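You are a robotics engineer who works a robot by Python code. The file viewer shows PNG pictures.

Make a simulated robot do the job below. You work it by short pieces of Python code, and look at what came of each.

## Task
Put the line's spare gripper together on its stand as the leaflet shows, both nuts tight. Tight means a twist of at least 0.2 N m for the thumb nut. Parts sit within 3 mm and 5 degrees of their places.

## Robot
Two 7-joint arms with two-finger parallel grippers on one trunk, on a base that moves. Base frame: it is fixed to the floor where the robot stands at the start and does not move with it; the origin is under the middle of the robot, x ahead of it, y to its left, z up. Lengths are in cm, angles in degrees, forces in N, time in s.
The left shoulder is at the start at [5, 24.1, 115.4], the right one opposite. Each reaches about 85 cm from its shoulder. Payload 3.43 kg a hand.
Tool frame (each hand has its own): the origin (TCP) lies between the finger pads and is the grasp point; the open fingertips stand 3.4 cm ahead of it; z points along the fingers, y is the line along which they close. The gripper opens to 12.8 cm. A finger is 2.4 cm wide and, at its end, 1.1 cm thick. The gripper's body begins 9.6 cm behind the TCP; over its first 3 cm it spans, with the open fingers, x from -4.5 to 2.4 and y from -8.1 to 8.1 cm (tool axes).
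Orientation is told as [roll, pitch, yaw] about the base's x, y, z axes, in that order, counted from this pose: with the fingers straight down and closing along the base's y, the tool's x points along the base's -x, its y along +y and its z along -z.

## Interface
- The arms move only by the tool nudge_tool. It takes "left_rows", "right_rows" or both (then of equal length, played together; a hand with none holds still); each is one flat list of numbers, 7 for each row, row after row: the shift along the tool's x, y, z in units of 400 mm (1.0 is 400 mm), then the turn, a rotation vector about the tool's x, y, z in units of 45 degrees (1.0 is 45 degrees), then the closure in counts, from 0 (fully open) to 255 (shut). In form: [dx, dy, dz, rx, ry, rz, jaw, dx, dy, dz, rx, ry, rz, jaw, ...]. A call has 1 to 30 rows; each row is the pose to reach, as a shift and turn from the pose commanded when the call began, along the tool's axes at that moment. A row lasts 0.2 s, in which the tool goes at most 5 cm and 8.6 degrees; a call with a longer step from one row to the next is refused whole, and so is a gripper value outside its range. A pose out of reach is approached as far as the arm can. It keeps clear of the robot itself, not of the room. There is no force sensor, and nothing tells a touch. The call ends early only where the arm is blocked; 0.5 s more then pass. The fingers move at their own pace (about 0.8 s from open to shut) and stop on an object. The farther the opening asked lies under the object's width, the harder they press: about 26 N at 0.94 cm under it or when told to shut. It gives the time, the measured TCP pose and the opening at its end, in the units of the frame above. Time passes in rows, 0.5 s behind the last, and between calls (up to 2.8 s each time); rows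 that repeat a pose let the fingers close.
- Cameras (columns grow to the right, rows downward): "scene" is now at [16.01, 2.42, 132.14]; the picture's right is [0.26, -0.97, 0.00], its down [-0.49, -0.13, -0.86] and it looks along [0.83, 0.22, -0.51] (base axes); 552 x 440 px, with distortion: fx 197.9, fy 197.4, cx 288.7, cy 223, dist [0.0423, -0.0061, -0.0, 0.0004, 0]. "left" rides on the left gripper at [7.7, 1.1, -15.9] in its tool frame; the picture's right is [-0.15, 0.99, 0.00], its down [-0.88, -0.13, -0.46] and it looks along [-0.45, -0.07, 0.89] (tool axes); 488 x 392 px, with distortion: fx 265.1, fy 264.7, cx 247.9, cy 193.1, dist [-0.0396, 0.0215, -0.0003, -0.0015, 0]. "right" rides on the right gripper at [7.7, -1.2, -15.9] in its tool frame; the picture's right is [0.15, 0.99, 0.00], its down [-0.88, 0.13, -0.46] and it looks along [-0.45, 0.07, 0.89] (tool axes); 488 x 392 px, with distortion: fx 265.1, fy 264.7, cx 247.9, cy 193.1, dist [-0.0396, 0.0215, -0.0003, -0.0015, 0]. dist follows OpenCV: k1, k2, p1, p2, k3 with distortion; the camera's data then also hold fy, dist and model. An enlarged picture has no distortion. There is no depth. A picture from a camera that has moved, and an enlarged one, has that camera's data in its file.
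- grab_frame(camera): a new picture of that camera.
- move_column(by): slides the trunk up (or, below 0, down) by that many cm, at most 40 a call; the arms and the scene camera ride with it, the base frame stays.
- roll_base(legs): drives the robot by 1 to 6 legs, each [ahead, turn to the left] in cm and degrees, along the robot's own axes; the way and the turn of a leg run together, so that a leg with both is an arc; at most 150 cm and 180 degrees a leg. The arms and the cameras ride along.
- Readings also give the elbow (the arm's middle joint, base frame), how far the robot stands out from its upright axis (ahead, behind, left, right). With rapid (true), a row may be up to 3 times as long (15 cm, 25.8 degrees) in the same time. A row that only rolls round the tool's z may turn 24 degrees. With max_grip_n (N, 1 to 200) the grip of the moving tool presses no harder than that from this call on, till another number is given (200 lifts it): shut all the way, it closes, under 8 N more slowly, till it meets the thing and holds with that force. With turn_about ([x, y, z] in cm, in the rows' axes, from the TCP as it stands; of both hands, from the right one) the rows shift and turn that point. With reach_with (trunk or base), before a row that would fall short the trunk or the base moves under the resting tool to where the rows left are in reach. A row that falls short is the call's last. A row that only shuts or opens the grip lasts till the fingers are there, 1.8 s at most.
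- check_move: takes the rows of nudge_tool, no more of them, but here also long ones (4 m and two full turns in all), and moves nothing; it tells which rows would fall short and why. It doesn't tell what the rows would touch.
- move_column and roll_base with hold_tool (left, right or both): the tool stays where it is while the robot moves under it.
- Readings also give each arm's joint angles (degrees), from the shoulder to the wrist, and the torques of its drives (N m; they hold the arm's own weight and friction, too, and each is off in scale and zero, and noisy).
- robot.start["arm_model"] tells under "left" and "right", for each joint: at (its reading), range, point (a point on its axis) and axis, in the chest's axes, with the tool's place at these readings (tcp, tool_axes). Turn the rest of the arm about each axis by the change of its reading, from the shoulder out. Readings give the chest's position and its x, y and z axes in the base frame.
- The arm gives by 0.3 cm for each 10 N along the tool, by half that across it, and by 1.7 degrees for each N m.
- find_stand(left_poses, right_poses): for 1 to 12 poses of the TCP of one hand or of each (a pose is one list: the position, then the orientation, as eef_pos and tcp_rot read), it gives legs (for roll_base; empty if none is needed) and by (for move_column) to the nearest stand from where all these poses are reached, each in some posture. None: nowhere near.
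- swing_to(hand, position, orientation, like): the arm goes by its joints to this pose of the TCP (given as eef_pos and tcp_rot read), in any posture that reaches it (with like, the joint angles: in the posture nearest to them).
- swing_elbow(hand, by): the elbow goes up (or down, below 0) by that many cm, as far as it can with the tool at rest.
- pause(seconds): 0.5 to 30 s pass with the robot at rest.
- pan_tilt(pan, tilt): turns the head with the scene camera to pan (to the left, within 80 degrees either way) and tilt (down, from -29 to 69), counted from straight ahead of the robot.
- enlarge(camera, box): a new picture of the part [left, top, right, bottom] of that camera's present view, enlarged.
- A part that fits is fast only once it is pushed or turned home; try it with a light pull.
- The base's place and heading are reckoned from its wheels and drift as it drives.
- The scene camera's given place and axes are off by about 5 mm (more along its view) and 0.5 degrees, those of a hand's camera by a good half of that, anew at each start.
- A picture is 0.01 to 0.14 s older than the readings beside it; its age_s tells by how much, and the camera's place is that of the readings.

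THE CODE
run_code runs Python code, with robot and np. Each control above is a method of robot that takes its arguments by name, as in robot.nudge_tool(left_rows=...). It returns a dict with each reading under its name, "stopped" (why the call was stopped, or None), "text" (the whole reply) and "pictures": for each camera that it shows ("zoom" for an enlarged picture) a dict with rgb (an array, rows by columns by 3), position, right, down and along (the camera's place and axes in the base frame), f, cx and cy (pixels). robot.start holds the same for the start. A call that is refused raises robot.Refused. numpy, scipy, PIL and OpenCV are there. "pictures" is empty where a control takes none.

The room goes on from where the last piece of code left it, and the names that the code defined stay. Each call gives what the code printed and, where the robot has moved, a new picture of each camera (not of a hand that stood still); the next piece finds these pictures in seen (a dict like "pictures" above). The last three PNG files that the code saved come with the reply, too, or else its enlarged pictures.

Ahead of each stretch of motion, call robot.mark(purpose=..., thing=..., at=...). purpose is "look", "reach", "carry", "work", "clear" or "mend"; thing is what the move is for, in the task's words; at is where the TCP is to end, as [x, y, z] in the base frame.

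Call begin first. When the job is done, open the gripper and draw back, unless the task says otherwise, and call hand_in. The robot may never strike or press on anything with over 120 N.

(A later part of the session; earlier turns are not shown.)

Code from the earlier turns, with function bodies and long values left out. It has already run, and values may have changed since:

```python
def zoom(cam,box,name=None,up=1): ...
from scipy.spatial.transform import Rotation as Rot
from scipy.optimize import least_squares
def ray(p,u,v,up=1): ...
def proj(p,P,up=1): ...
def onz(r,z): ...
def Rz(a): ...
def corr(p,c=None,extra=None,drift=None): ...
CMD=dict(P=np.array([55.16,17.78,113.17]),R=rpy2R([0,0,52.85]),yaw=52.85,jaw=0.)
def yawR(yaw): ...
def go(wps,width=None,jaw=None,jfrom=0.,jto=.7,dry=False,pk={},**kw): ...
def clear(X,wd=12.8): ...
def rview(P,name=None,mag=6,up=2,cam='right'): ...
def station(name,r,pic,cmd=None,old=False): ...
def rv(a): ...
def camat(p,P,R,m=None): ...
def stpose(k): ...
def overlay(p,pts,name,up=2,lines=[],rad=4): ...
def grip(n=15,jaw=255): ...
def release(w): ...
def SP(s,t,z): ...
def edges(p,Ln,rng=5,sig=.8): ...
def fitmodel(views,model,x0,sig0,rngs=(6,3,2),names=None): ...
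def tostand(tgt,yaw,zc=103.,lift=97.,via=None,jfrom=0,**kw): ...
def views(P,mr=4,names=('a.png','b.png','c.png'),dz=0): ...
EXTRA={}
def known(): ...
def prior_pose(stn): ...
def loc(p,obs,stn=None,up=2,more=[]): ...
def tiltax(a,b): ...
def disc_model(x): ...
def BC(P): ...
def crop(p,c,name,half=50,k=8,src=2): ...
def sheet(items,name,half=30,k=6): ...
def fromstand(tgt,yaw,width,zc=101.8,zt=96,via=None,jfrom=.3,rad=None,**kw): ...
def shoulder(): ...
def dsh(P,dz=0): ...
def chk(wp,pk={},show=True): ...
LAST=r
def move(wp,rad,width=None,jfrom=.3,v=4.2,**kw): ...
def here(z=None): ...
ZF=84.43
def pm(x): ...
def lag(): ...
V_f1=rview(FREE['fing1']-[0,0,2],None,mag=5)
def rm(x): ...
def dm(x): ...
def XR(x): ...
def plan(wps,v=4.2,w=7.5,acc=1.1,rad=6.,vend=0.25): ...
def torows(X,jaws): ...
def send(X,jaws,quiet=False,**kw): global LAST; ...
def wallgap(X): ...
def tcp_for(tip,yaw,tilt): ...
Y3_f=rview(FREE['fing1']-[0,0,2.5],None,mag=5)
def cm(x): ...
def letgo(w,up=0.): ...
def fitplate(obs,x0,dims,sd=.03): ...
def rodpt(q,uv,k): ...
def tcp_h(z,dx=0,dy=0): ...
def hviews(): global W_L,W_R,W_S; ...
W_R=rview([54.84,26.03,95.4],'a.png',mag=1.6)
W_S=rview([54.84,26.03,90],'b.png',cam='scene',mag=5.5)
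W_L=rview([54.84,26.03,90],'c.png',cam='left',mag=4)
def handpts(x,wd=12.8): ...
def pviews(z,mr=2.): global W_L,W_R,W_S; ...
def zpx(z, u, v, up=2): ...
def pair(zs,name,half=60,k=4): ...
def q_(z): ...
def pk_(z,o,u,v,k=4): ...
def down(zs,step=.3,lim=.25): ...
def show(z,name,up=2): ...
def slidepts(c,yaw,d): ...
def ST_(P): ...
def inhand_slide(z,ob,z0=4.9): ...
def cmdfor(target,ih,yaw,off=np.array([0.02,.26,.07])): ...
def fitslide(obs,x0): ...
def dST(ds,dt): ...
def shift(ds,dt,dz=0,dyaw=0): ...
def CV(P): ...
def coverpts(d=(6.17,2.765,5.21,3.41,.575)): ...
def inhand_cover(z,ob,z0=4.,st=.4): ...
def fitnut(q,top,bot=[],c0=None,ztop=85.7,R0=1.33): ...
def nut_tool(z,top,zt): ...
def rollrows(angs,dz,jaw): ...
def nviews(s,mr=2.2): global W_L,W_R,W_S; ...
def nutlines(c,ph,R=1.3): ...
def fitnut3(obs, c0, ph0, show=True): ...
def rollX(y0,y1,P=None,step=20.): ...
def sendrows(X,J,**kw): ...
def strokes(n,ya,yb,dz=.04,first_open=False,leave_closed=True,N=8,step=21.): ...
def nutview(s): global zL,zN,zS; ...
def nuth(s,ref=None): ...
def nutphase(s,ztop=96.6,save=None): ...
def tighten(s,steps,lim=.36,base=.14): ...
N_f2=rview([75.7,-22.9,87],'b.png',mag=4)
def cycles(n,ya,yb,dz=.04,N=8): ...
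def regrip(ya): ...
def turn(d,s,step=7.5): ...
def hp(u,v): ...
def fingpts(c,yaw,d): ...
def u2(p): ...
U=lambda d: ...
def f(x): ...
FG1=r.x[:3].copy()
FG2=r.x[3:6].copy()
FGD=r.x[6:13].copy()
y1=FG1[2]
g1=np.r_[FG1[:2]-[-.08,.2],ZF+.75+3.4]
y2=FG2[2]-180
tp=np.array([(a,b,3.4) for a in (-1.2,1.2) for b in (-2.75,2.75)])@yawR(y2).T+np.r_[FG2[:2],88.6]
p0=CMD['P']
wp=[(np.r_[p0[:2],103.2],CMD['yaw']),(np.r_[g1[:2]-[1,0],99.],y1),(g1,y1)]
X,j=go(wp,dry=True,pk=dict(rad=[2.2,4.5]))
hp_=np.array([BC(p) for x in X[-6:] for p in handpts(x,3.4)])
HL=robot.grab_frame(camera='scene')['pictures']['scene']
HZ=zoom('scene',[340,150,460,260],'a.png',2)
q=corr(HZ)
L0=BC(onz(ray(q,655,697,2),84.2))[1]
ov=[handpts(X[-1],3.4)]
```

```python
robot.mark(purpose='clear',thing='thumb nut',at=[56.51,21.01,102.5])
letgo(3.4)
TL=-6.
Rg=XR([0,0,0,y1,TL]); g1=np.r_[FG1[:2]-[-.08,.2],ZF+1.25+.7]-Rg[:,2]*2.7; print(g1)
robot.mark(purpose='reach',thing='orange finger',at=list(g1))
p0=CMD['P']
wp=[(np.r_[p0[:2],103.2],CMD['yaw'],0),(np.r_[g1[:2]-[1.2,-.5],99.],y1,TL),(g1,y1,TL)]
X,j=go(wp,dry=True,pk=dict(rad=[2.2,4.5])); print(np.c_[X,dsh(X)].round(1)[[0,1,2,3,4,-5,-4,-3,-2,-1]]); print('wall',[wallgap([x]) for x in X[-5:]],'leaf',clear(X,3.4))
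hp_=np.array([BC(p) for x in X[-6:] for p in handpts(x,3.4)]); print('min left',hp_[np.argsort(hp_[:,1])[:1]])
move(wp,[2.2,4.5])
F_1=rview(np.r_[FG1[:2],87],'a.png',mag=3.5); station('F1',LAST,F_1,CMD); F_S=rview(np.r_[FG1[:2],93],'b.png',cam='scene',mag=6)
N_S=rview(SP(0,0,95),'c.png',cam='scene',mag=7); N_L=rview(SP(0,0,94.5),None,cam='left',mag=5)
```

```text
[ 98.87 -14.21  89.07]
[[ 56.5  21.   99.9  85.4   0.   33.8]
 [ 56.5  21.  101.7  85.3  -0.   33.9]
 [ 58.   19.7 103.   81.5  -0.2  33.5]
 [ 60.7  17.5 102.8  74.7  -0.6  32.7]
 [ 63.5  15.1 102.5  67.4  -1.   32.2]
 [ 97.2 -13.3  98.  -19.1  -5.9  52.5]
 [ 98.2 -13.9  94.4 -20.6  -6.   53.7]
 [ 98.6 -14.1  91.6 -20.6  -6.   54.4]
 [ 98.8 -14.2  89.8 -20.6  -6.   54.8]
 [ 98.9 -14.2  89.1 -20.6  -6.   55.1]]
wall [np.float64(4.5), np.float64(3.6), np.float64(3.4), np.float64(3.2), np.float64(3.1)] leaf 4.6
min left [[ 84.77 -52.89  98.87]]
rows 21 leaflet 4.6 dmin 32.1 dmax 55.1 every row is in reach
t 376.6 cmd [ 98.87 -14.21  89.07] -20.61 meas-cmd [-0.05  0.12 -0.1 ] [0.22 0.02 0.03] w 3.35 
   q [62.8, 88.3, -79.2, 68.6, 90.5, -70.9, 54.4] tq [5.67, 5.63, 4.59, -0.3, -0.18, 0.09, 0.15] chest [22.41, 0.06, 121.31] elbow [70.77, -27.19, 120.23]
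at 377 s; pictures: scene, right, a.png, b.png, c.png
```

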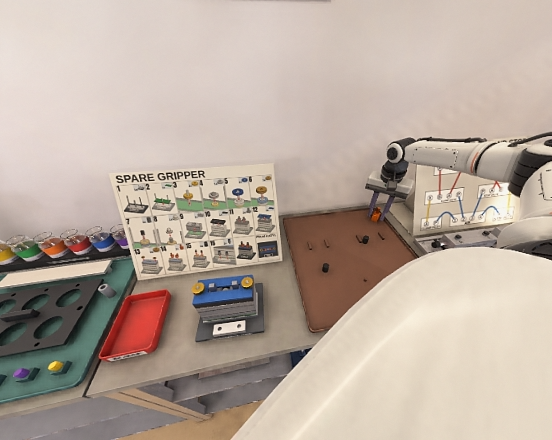

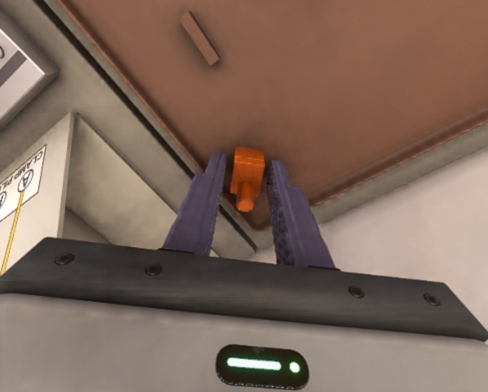

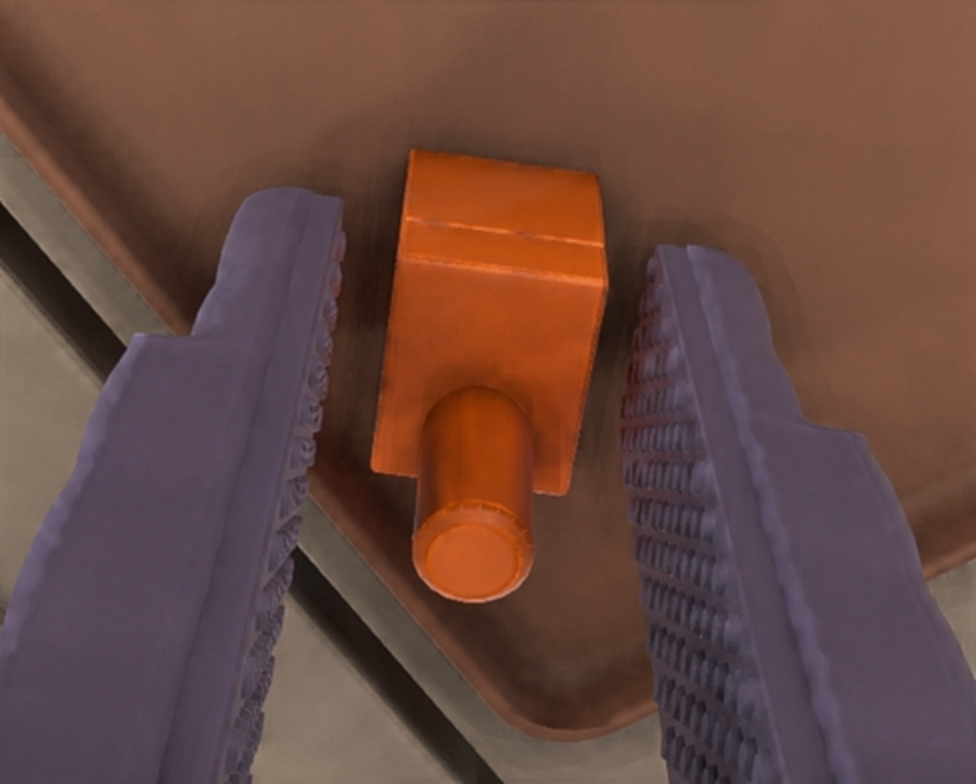

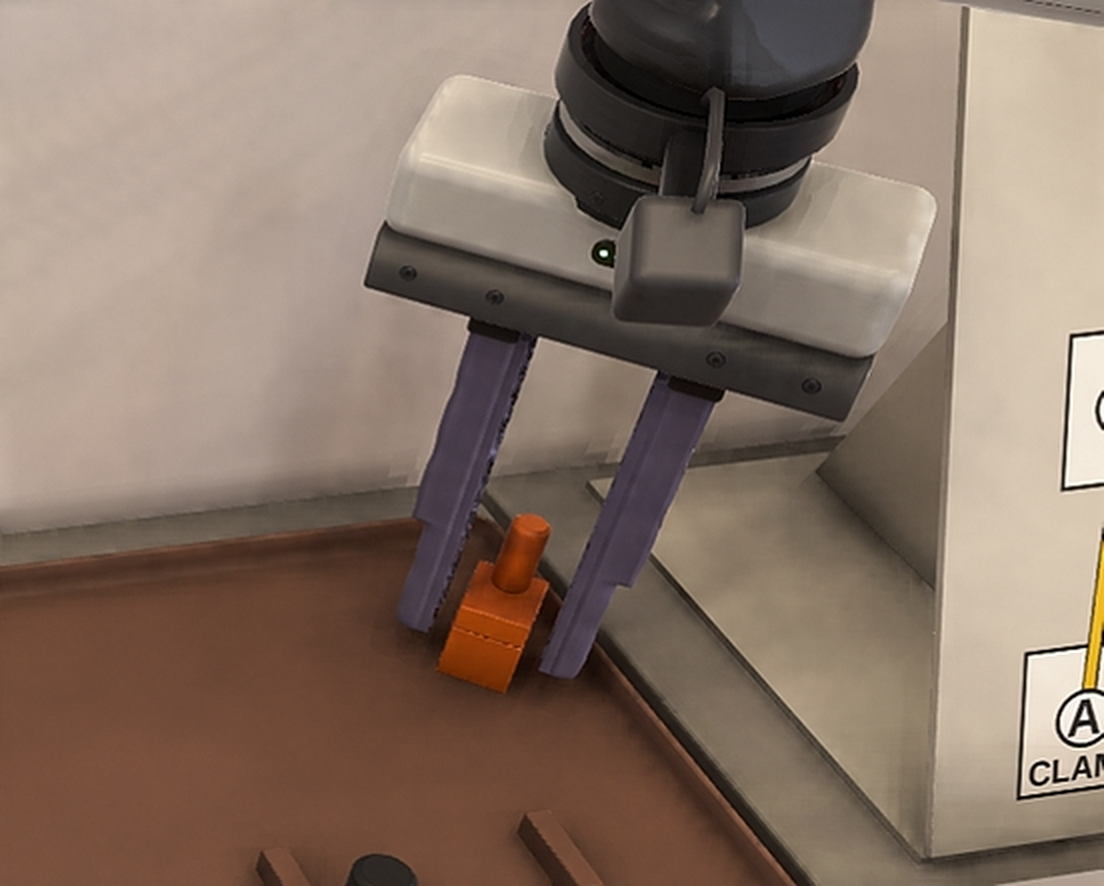

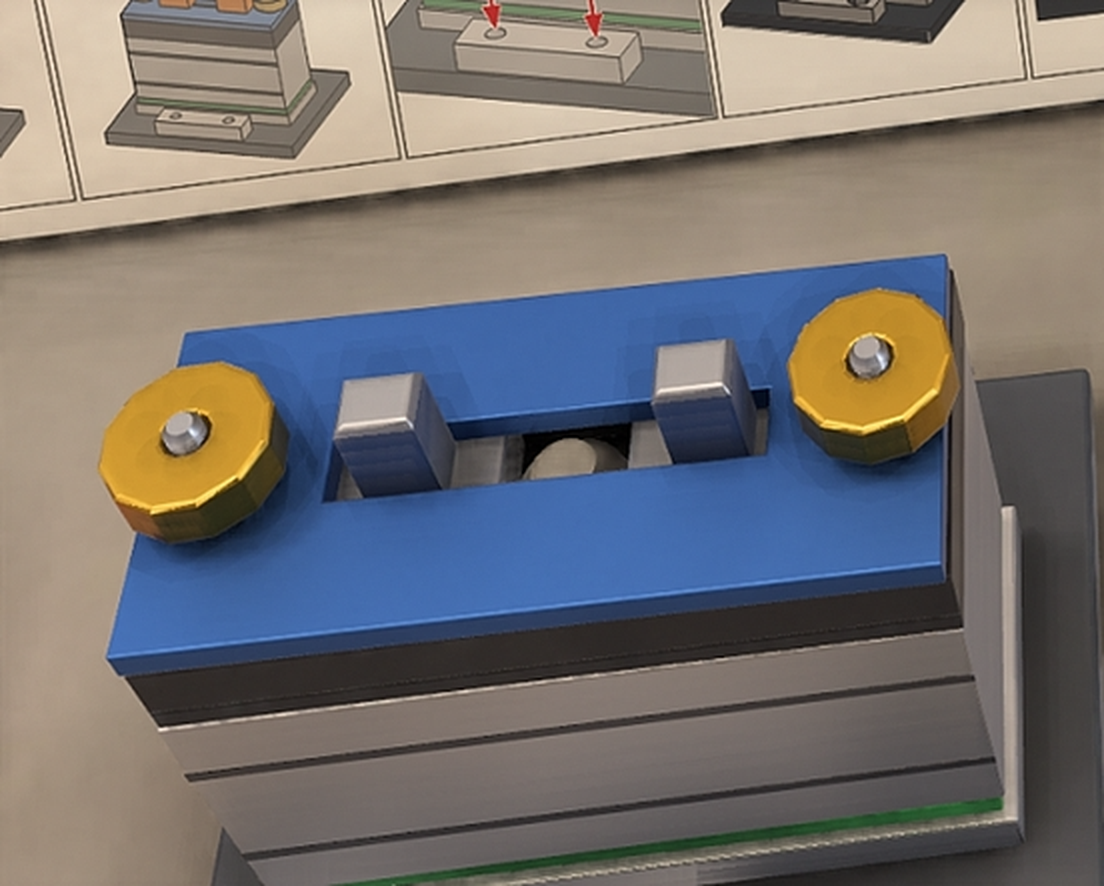

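```python
grip(24)
F_2=rview(np.r_[FG1[:2],87],'a.png',mag=4.5); station('F2',LAST,F_2,CMD); print(prior_pose('F2')[0]); show(N_L,'c.png')
```

```text
t 377.1 cmd [ 98.87 -14.21  89.07] -20.61 meas-cmd [-0.05  0.11 -0.1 ] [0.22 0.02 0.03] w 2.16 
   q [62.8, 88.3, -79.2, 68.6, 90.5, -70.9, 54.4] tq [5.79, 5.2, 4.84, -0.55, -0.1, 0.01, 0.12] chest [22.41, 0.06, 121.31] elbow [70.77, -27.19, 120.23]
[ 98.74 -13.99  88.97]
at 377 s; pictures: scene, right, a.png, c.png
```

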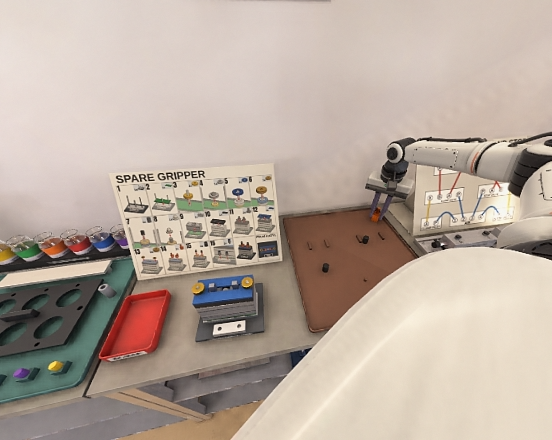

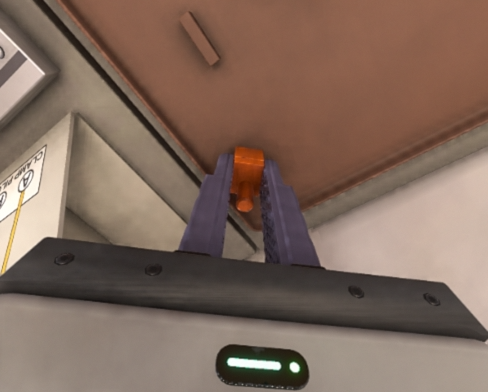

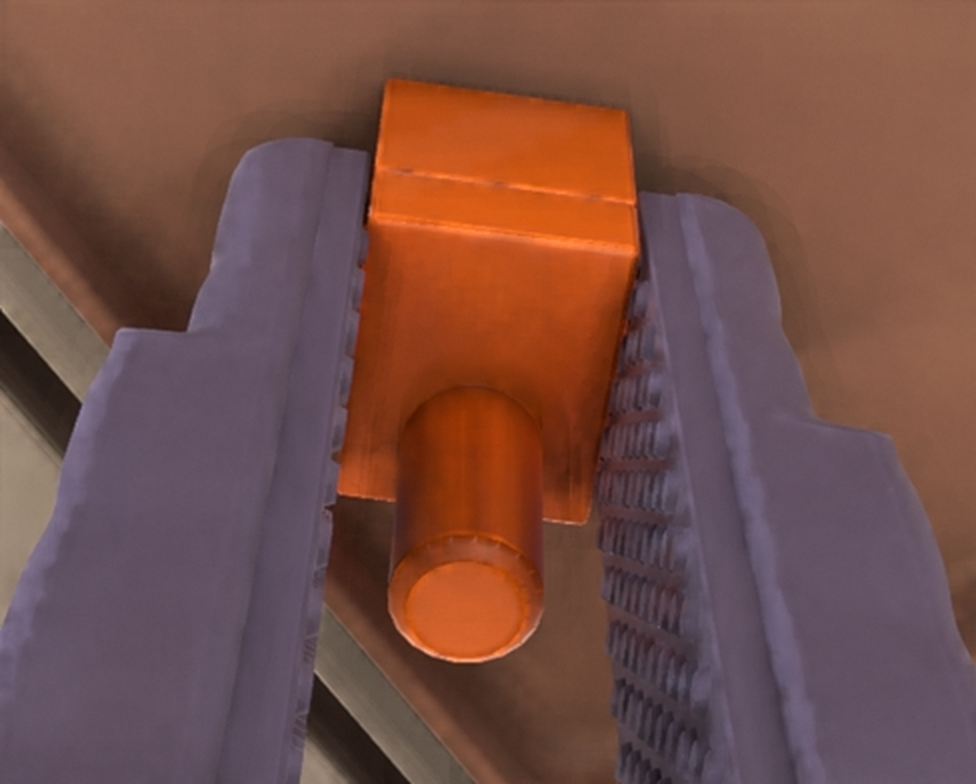

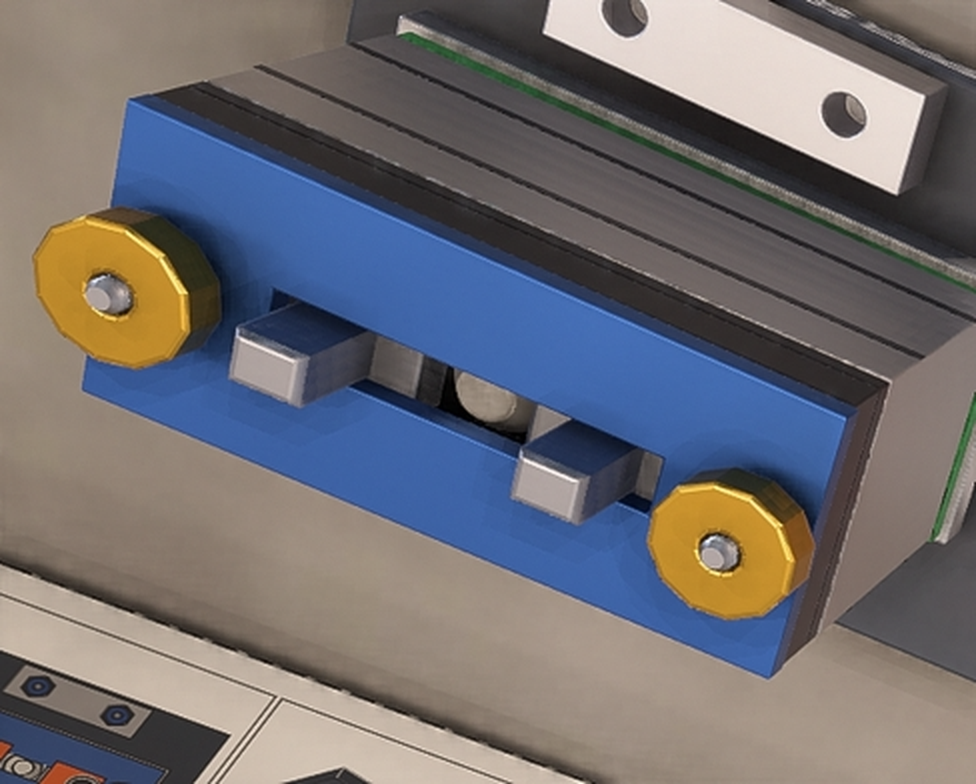

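```python
def fit_inhand(ptsf,z,stn,ob,x0,zb=ZF,sz=.06):
    P0,R0_=prior_pose(stn); q=camat(z,P0,R0_)
    def f(x):
        K=ptsf(x[:3],x[3]); return np.r_[((proj(q,np.array([K[k] for k in ob]),2)-np.array(list(ob.values())))/2).ravel(),(x[2]-zb)/sz]
    r=least_squares(f,np.r_[x0[:2],zb,x0[2]],loss='soft_l1'); x=r.x; print('world',x,'res',np.round(r.fun[:-1]*2,0))
    return R0_.T@(x[:3]-P0), R0_.T@Rz(x[3])
IP,IR=fit_inhand(lambda c,y:fingpts(c,y,FGD),F_2,'F2',{'biM':(387,79),'biP':(627,111),'miM':(375,168),'miP':(636,204),'tiM':(369,214),'tiP':(640,252),'toM':(339,494),'toP':(586,524),'peg':(464,609)},FG1)
print(IP,np.degrees(Rot.from_matrix(IR).as_euler('xyz')))
def cmdpose(target,yaw,tilt,ip,off=np.array([0.03,.29,.03])): return np.array(target)-XR([0,0,0,yaw,tilt])@ip-off
yw=108.14+.2
print('part axes at stand',np.degrees(Rot.from_matrix(XR([0,0,0,yw,TL])@IR).as_euler('xyz')))
pl=EXTRA['postL']; h=cmdpose(pl+[0,0,.5],yw,TL,IP); print(h)
robot.mark(purpose='carry',thing='orange finger',at=list(h-[0,0,2.2]))
p0=CMD['P']
wp=[(np.r_[p0[:2]+[-.6,.4],96.],CMD['yaw'],TL),(np.r_[.5*(h[:2]+p0[:2])+[-3,-3],103.5],40,TL),(np.r_[h[:2],105.3],yw,TL),(h,yw,TL)]
X,j=go(wp,dry=True,pk=dict(rad=[3.5,8,1.8]));print(X.round(1)[[0,1,2,3,4,5,-5,-4,-3,-2,-1]]); print('wall',wallgap(X),'leaf',clear(X,3))
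hp_=np.array([BC(p) for x in X[:10] for p in handpts(x,2.4)]); print('min left',hp_[np.argsort(hp_[:,1])[:1]])
```

```text
world [ 98.77 -14.01  84.56 -19.95] res [ 2.  1. -1.  1.  3.  1. -2. -2.  3.  0. -2. -3. -1.  0. -1.  0.  2.  0.]
[ 0.41 -0.02  4.39] [179.93  -5.88 179.32]
part axes at stand [ -0.14  -0.12 109.02]
[ 54.3   28.14 101.79]
[[ 98.8 -14.2  89.8 -20.6  -6. ]
 [ 98.6 -14.1  91.7 -20.6  -6. ]
 [ 98.2 -13.7  94.5 -20.1  -6. ]
 [ 95.8 -12.1  96.7 -14.6  -6. ]
 [ 92.8  -9.9  97.7  -7.2  -6. ]
 [ 89.8  -7.7  98.6   0.2  -6. ]
 [ 57.7  23.9 105.   96.4  -6. ]
 [ 55.7  26.4 105.2 103.4  -6. ]
 [ 54.4  28.1 104.4 108.1  -6. ]
 [ 54.3  28.1 102.6 108.3  -6. ]
 [ 54.3  28.1 101.8 108.3  -6. ]]
wall 3.2 leaf 5.0
min left [[ 84.72 -52.82  99.65]]
at 377 s; pictures: none, as the robot has not moved
```

```python
move(wp,[3.5,8,1.8])
def fviews(s,z=97.5,mr=2.6):
    global W_R,W_S,W_L
    W_R=rview(SP(s*.3,0,z),'a.png',mag=mr); W_S=rview(SP(0,0,z-1),'b.png',cam='scene',mag=6.5); W_L=rview(SP(0,0,z-1),'c.png',cam='left',mag=4.6); station('W',LAST,W_R,CMD)
fviews(2.3)
```

```text
rows 23 leaflet 5.0 dmin 32.2 dmax 54.9 every row is in reach
t 382.2 cmd [ 54.3   28.14 101.79] 108.34 meas-cmd [-0.04  0.2  -0.01] [ 0.22 -0.03 -0.05] w 2.16 
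   q [83.5, 31.2, -74.9, 110.3, 86.3, -97.2, 22.4] tq [12.29, 0.42, 5.14, 0.35, -0.13, 0.09, 0.15] chest [22.5, 0.01, 121.13] elbow [72.87, 2.69, 118.5]
at 382 s; pictures: scene, right, a.png, b.png, c.png
```

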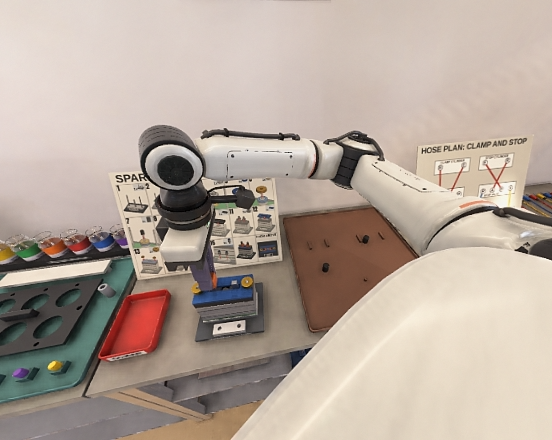

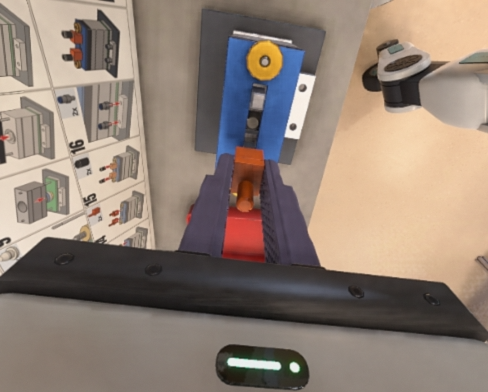

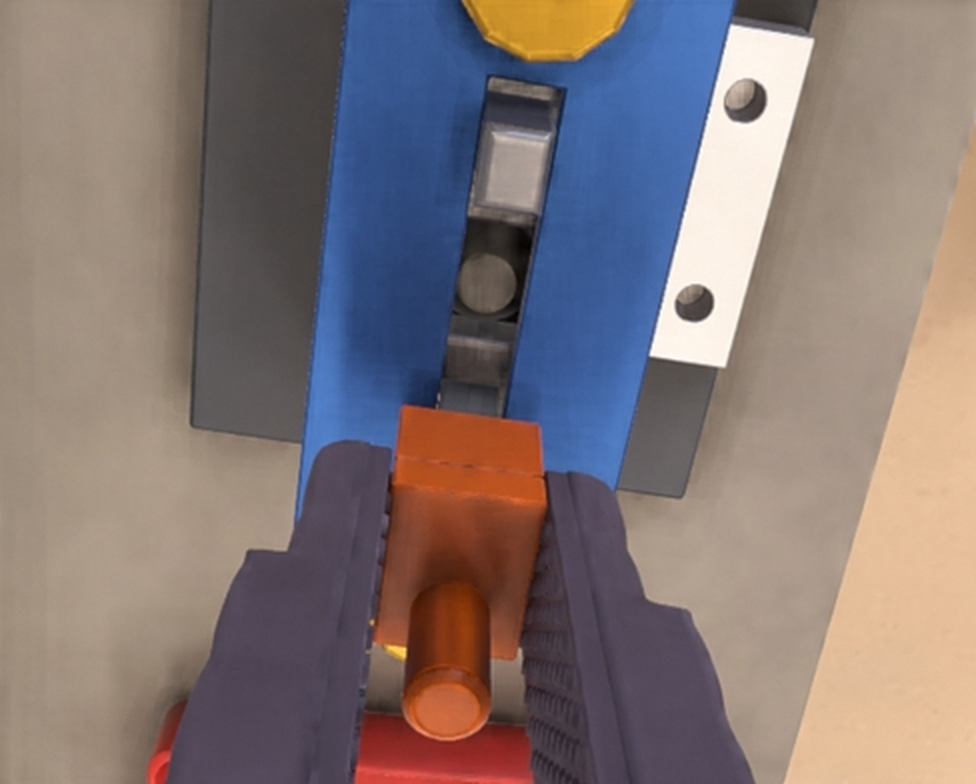

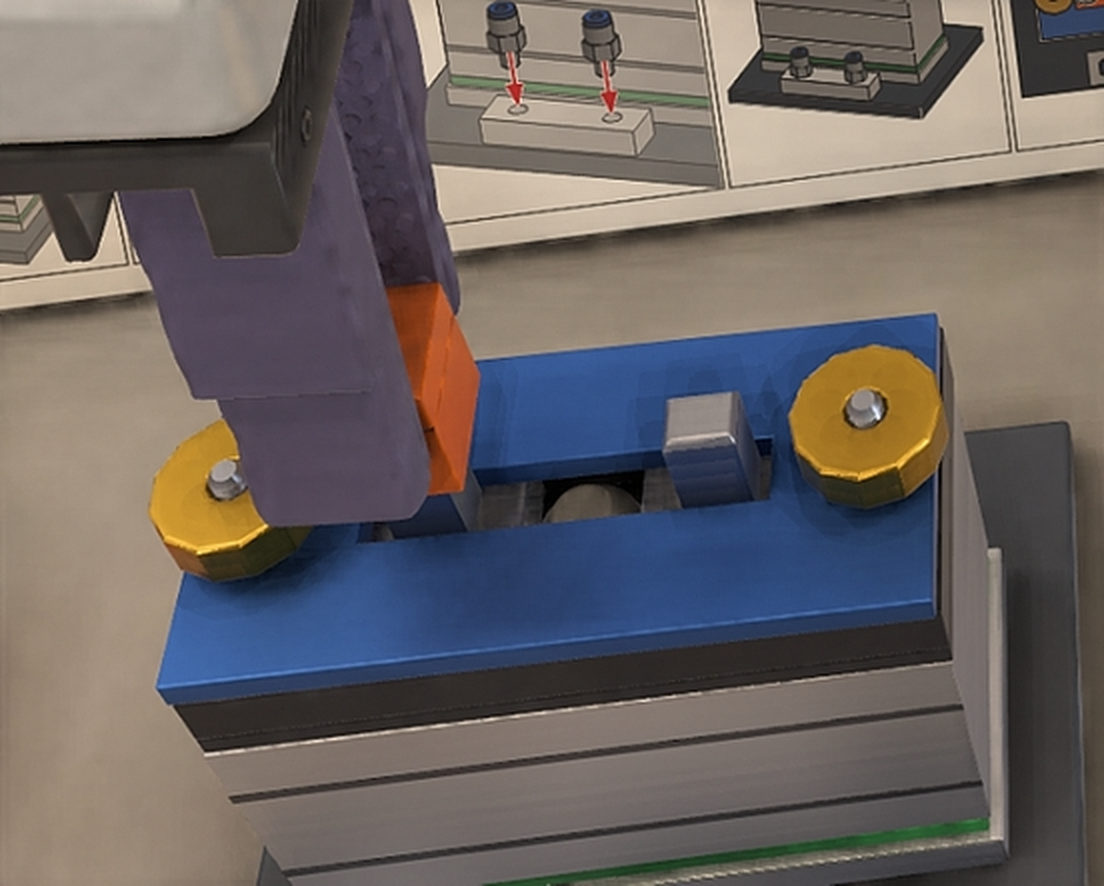

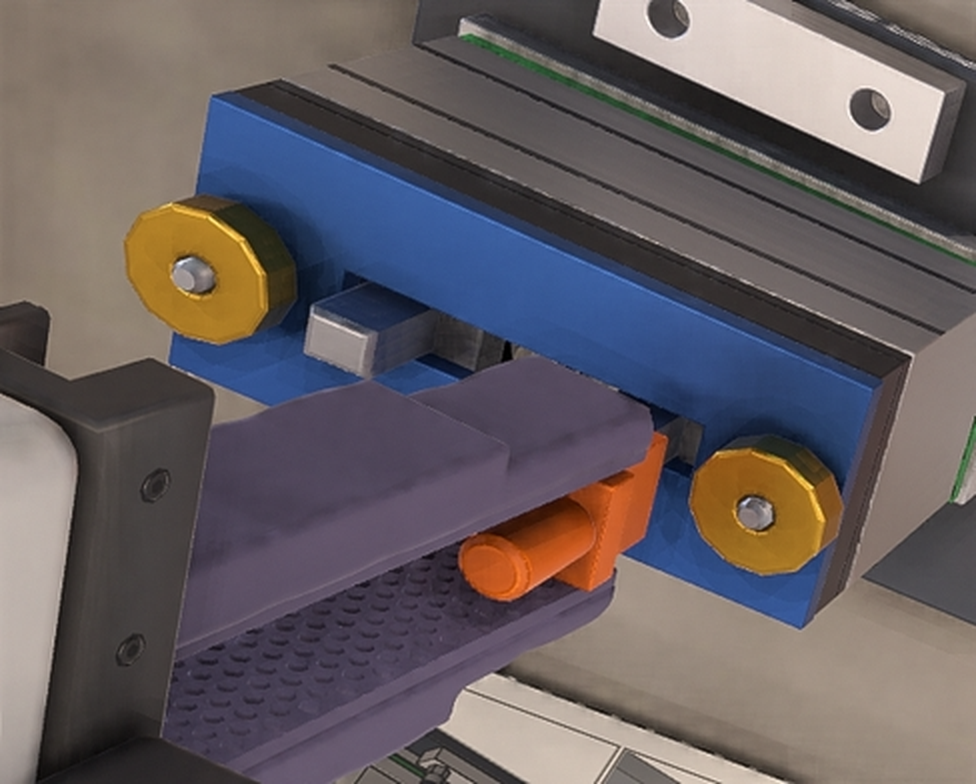

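```python
qR=loc(W_R,{'postR':(514,171),'holeR':(745,100),'holeL':(694,302),'blkFR':(813,38),'blkFL':(726,367),'coneT':(487,283)},'W')
qS=loc(W_S,{'cFL':(157,688),'cFR':(934,602),'cBR':(936,314),'rodL':(223,472),'rodR':(862,402),'postR':(702,415)})
qL=loc(W_L,{'cFR':(213,97),'cFL':(869,389),'cBL':(799,628),'rodR':(187,276),'rodL':(752,515),'postR':(335,342),'holeL':(869,108)})
def fitfing(obs,x0,yawsd=.5):
    def pts(x):
        K=fingpts(np.zeros(3),0,x[6:]); A=rv([x[3],x[4],0])@Rz(x[5]); return {k:x[:3]+A@v for k,v in K.items()}
    def f(x):
        K=pts(x); return np.concatenate([((proj(q,np.array([K[k] for k in o]),2)-np.array(list(o.values())))/1.5).ravel() for q,o in obs]+[x[3:5]/.7,[(x[5]-x0[5])/yawsd],(x[6:]-FGD)/.05])
    r=least_squares(f,np.r_[x0,FGD],loss='soft_l1',f_scale=2); print('finger',ST_(r.x[:3]),r.x[3:6],'dims',r.x[6:],'res',np.round(r.fun[:-10]*1.5,0)); return r.x
P,R=stpose('W'); c=P+R@IP; print('by hand pose',ST_(c),'post',ST_(pl))
x=fitfing([(qR,{'biM':(402,405),'biP':(541,424),'tiM':(391,482),'tiP':(548,504),'toM':(373,643),'toP':(516,659),'peg':(445,709)}),(qS,{'tiM':(439,283),'biM':(480,373),'biP':(464,490)}),(qL,{'boP':(668,435),'boM':(645,537),'toM':(586,590),'soM':(613,575),'peg':(487,568)})],np.r_[c,0,0,108.3])
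```

```text
right loc [ 0.07  0.03  0.03 -0.02  0.02 -0.02] res [-0.3  0.   0.2  0.   0.1  0.3  0.5 -0.  -0.8 -0.2 -0.1 -0.1]
W true [ 54.35  28.4  101.78] true-cmd [ 0.05  0.26 -0.01] [ 0.24 -0.02 -0.14]
scene loc [-0.05 -0.05 -0.    0.03 -0.01 -0.  ] res [-0.1  0.3 -0.7 -0.4  0.8  0.1  0.3 -0.3  0.6 -0.9 -1.   1.6]
left loc [ 0.14 -0.   -0.13  0.01  0.05 -0.1 ] res [-0.6 -1.3  0.8 -1.   0.7 -0.4 -0.8  0.7 -1.5  0.4  1.6  0.3  0.1  0.9]
by hand pose [ 2.28  0.07 97.37] post [ 2.3   0.05 96.91]
finger [ 2.37  0.05 97.21] [  0.2    0.13 108.7 ] dims [2.41 2.18 1.82 0.27 2.69 0.77 5.13] res [-0.  0. -0.  1.  0.  0. -1. -1. -2. -1. -0.  2.  1. -0.  1. -2. -0.  0. -1.  0. -0.  1. -1. -1.  2. -1. -2. -2.  1. -1.]
at 382 s; pictures: none, as the robot has not moved
```

```python
P=CMD['P']+dST(-.05,0); y=CMD['yaw']-.15
send([np.r_[P[:2],z,y,TL] for z in (101.65,101.45,101.25,101.05)],[255]*4); print('lag',lag())
if lag()<.2: down([100.4,99.8],step=.25,lim=.22)
fviews(2.3,z=96.8)
```

```text
t 383.3 cmd [ 54.31  28.09 101.05] 108.19 meas-cmd [-0.04  0.14  0.03] [ 0.22 -0.03  0.1 ] w 2.16 
   q [82.7, 31.5, -75.3, 110.5, 85.4, -96.6, 22.3] tq [12.26, 0.63, 5.27, 0.61, -0.14, 0.08, 0.18] chest [22.49, 0.01, 121.13] elbow [72.59, 2.71, 118.13]
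lag 0.030000000000001137
z 100.4 lag -0.03 xy [-0.04  0.23] [12.47, 0.54, 5.24, 0.73]
z 99.8 lag 0.18 xy [-0.04  0.13] [11.17, 0.54, 4.66, 0.33]
at 385 s; pictures: scene, right, a.png, b.png, c.png
```

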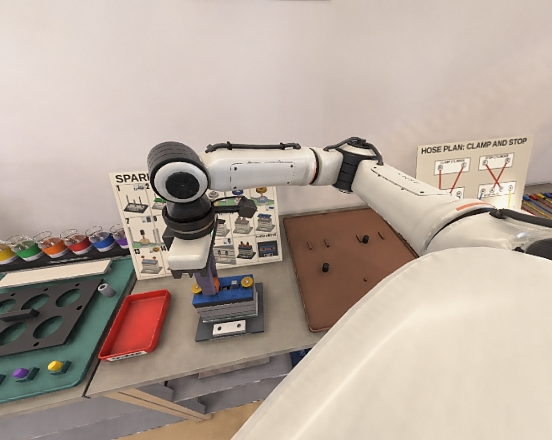

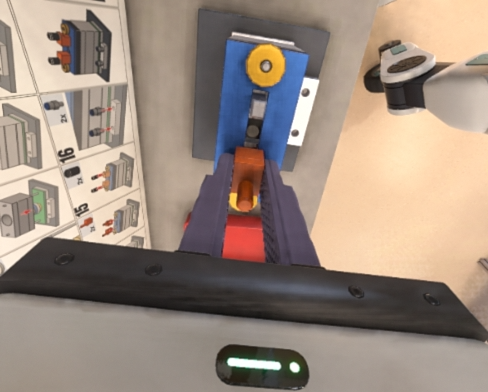

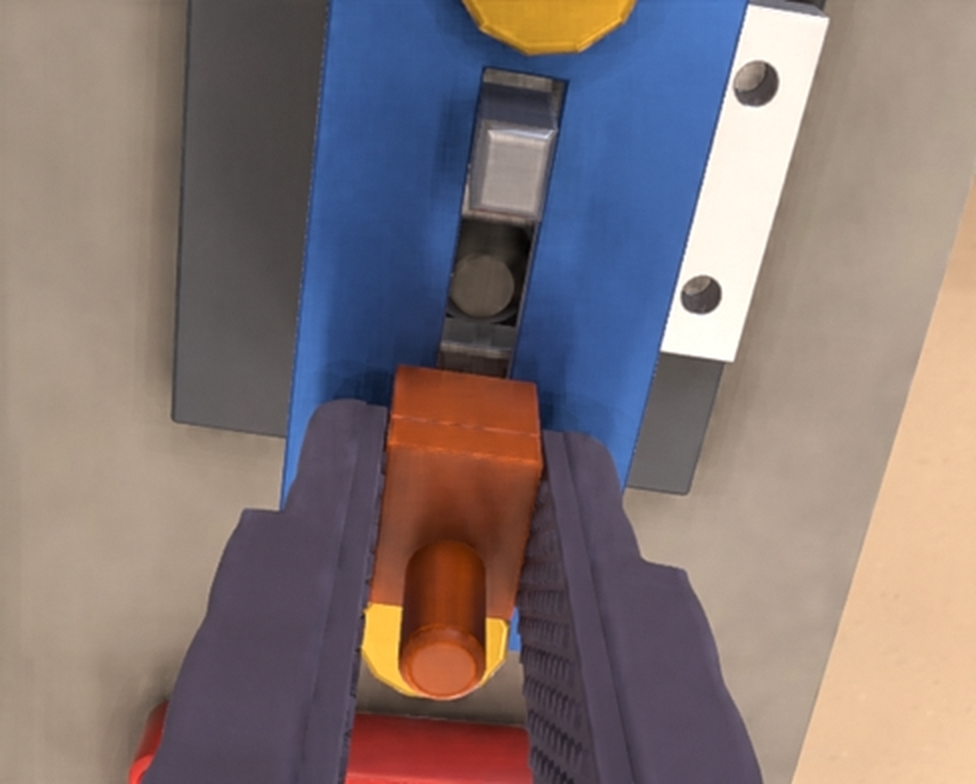

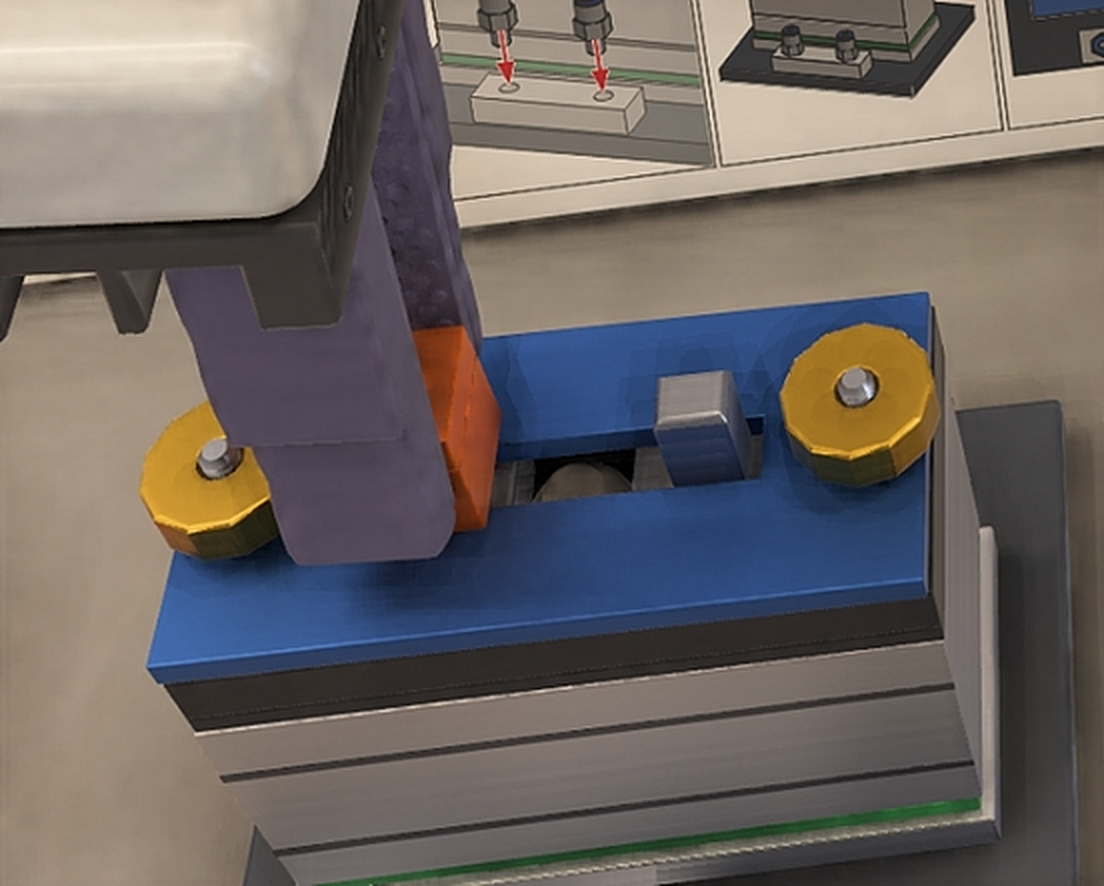

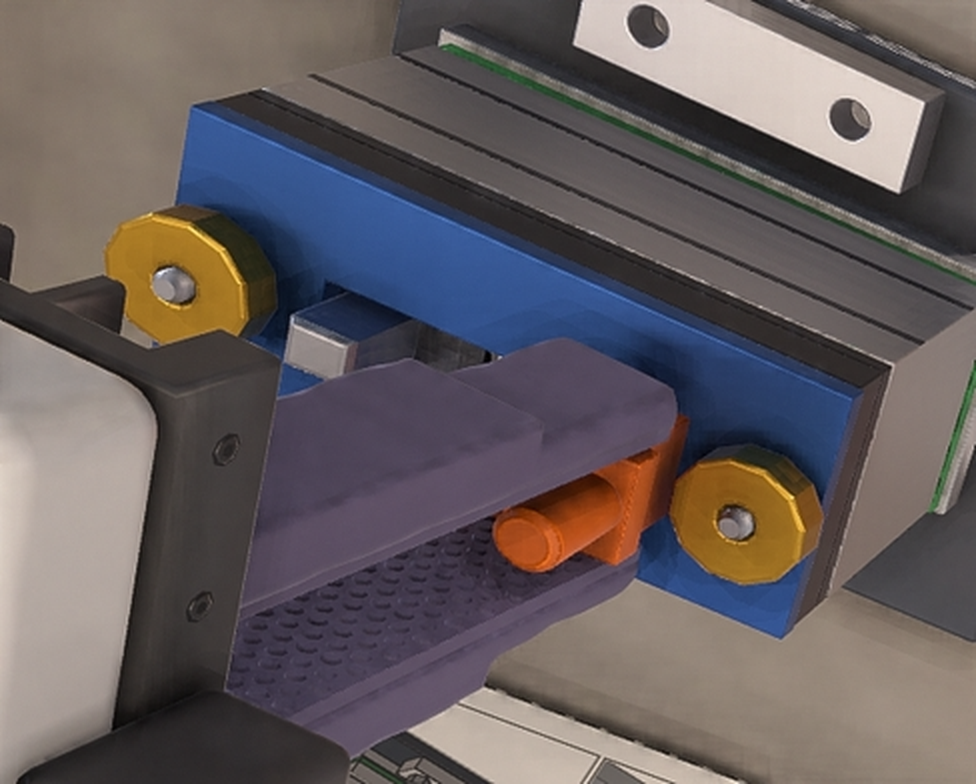

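```python
def finger_left_fit(R_,S_,L_):
    return fitfing([(qR,R_),(qS,S_),(qL,L_)],np.r_[SP(2.3,.05,95.3),0,0,108.2])
qR=loc(W_R,{'postR':(510,170),'holeR':(756,83),'holeL':(701,294),'blkFR':(828,17),'blkFL':(734,362),'coneT':(481,286)},'W')
qS=loc(W_S,{'cFL':(147,666),'cFR':(924,581),'cBR':(928,293),'rodL':(213,451),'rodR':(853,381),'postR':(693,393)})
qL=loc(W_L,{'cFR':(192,107),'cFL':(851,400),'cBL':(781,638),'rodR':(166,286),'rodL':(733,525),'holeL':(851,118),'holeR':(648,26)})
x=finger_left_fit({'biM':(397,365),'biP':(536,383),'tiM':(386,442),'tiP':(543,463),'toM':(369,602),'toP':(512,618),'peg':(441,668)},{'tiM':(462,325),'biM':(501,412),'biP':(485,528)},{'boP':(688,418),'toM':(619,565),'soM':(637,549),'peg':(520,539)})
robot.mark(purpose='work',thing='orange finger',at=list(CMD['P']-[0,0,.2]))
down([99.55,99.3],step=.13,lim=.75)
fviews(2.3,z=96.8)
```

```text
right loc [ 0.02  0.07 -0.03 -0.02 -0.04 -0.03] res [-0.1  0.6 -0.1 -0.1 -0.   0.2  0.4  0.2 -0.7 -0.5  0.2 -0.5]
W true [54.35 28.35 99.88] true-cmd [0.04 0.26 0.08] [ 0.21 -0.1  -0.05]
scene loc [-0.04 -0.05  0.01  0.04 -0.03 -0.04] res [-0.1  0.6 -0.4 -0.4  0.3  0.1  0.4 -0.6  0.6 -1.  -1.2  1.9]
left loc [ 0.06 -0.03 -0.04 -0.03  0.05 -0.04] res [-0.1 -1.3  0.7 -1.5  0.6 -0.2 -0.1  1.  -1.2  0.6 -0.4  0.6  0.3  0.2]
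finger [ 2.28  0.05 95.33] [ -0.03  -0.1  108.74] dims [2.36 2.18 1.84 0.31 2.67 0.74 5.14] res [ 0. -0.  0.  1.  1. -0. -1. -0. -2. -0. -1.  2.  1. -1.  1.  1. -0. -1.  0. -1.  1. -2. -2. -1.  0.  0.  1.  1.]
z 99.55 lag 0.43 xy [-0.04  0.13] [9.64, 0.26, 3.32, 0.08]
z 99.3 lag 0.68 xy [-0.04  0.13] [7.77, -0.14, 1.67, -0.11]
at 386 s; pictures: scene, a.png, b.png, c.png
```

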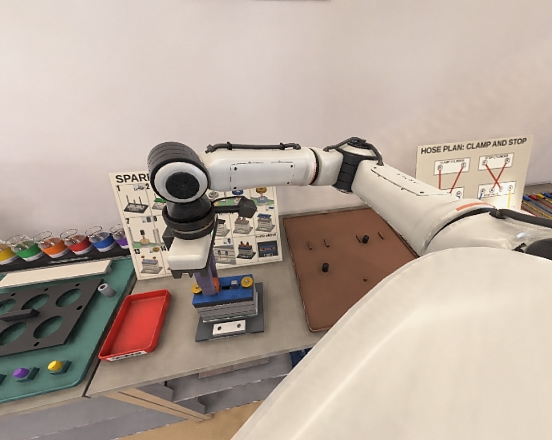

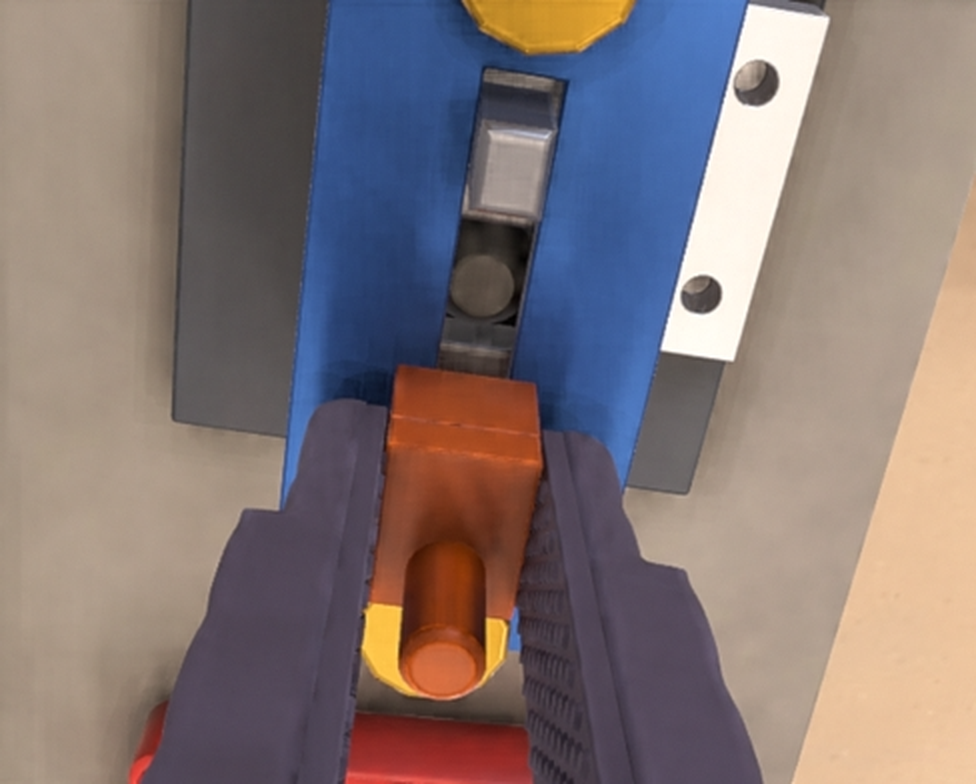

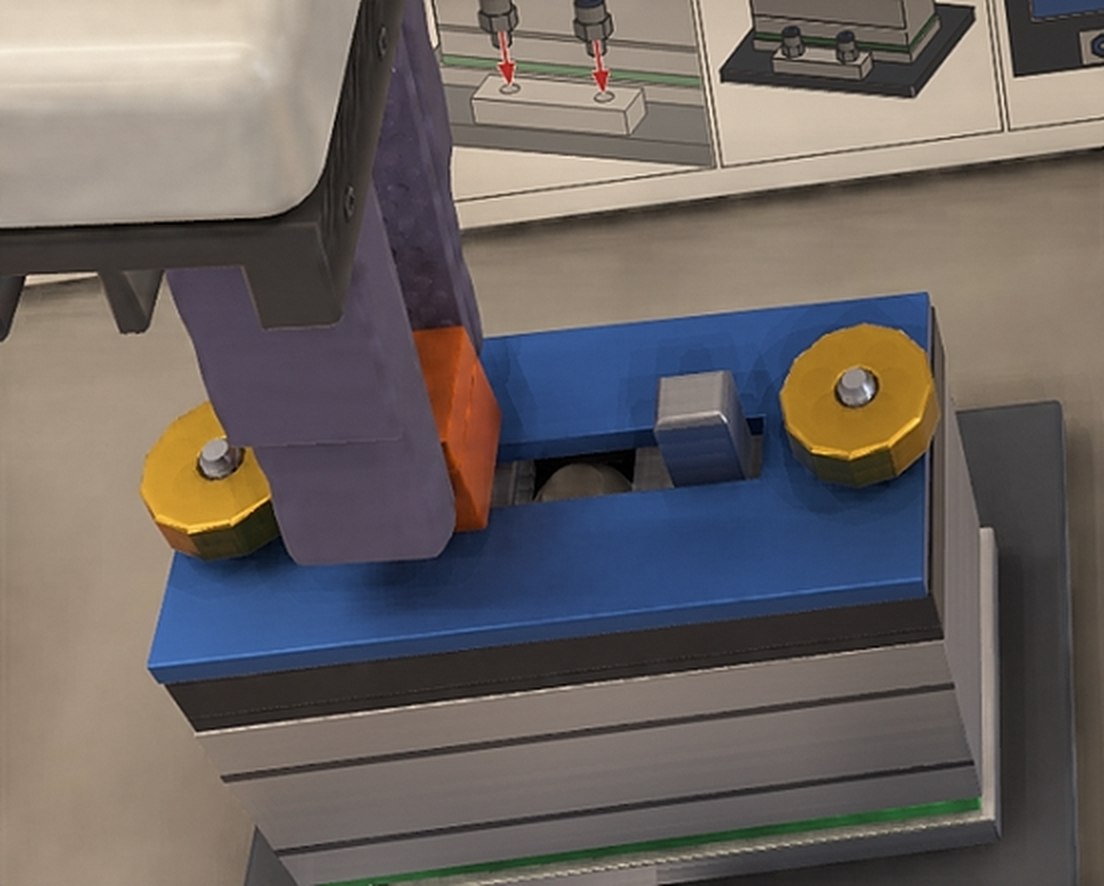

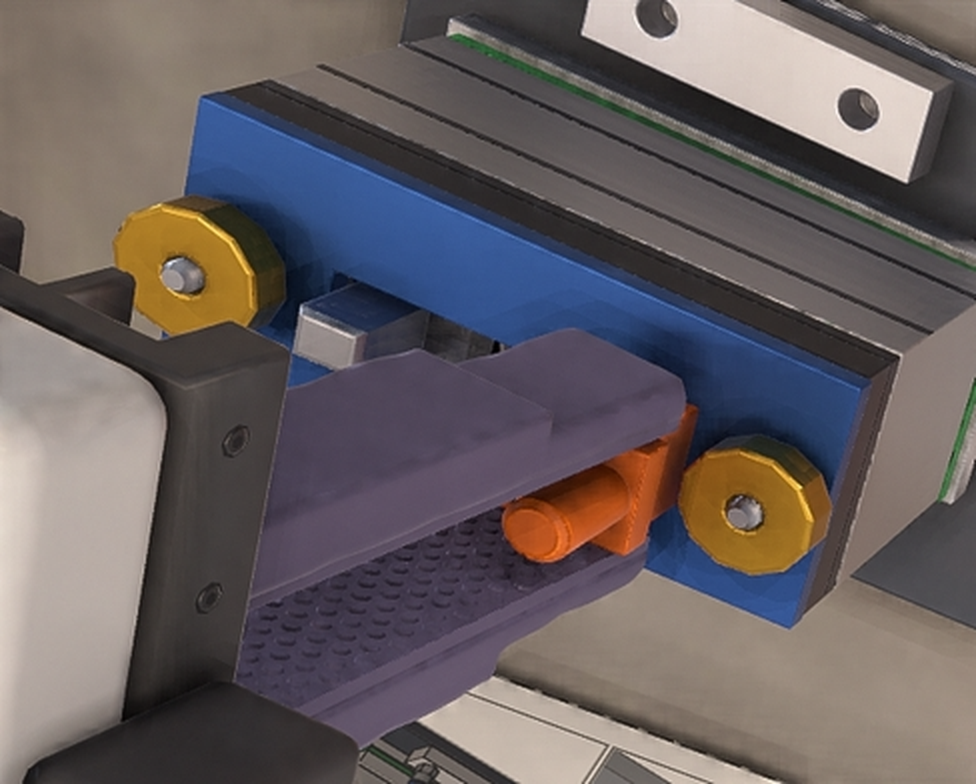

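```python
def upz(zs,step=.2):
    for z in zs:
        z0=CMD['P'][2]; n=max(1,int(np.ceil(abs(z0-z)/step)))
        send([np.r_[CMD['P'][:2],zz,CMD['yaw'],CMD['tilt']] for zz in np.linspace(z0,z,n+1)[1:]],[CMD['jaw']]*n,quiet=True)
        print('z',z,'lag %.2f'%lag(),LAST['right_joint torques'][:4])
S_before=W_S
upz([100.2],step=.3)
fviews(2.3,z=96.8)
```

```text
z 100.2 lag 0.16 [13.15, -0.01, 5.5, 0.37]
at 387 s; pictures: scene, right, a.png, b.png, c.png
```

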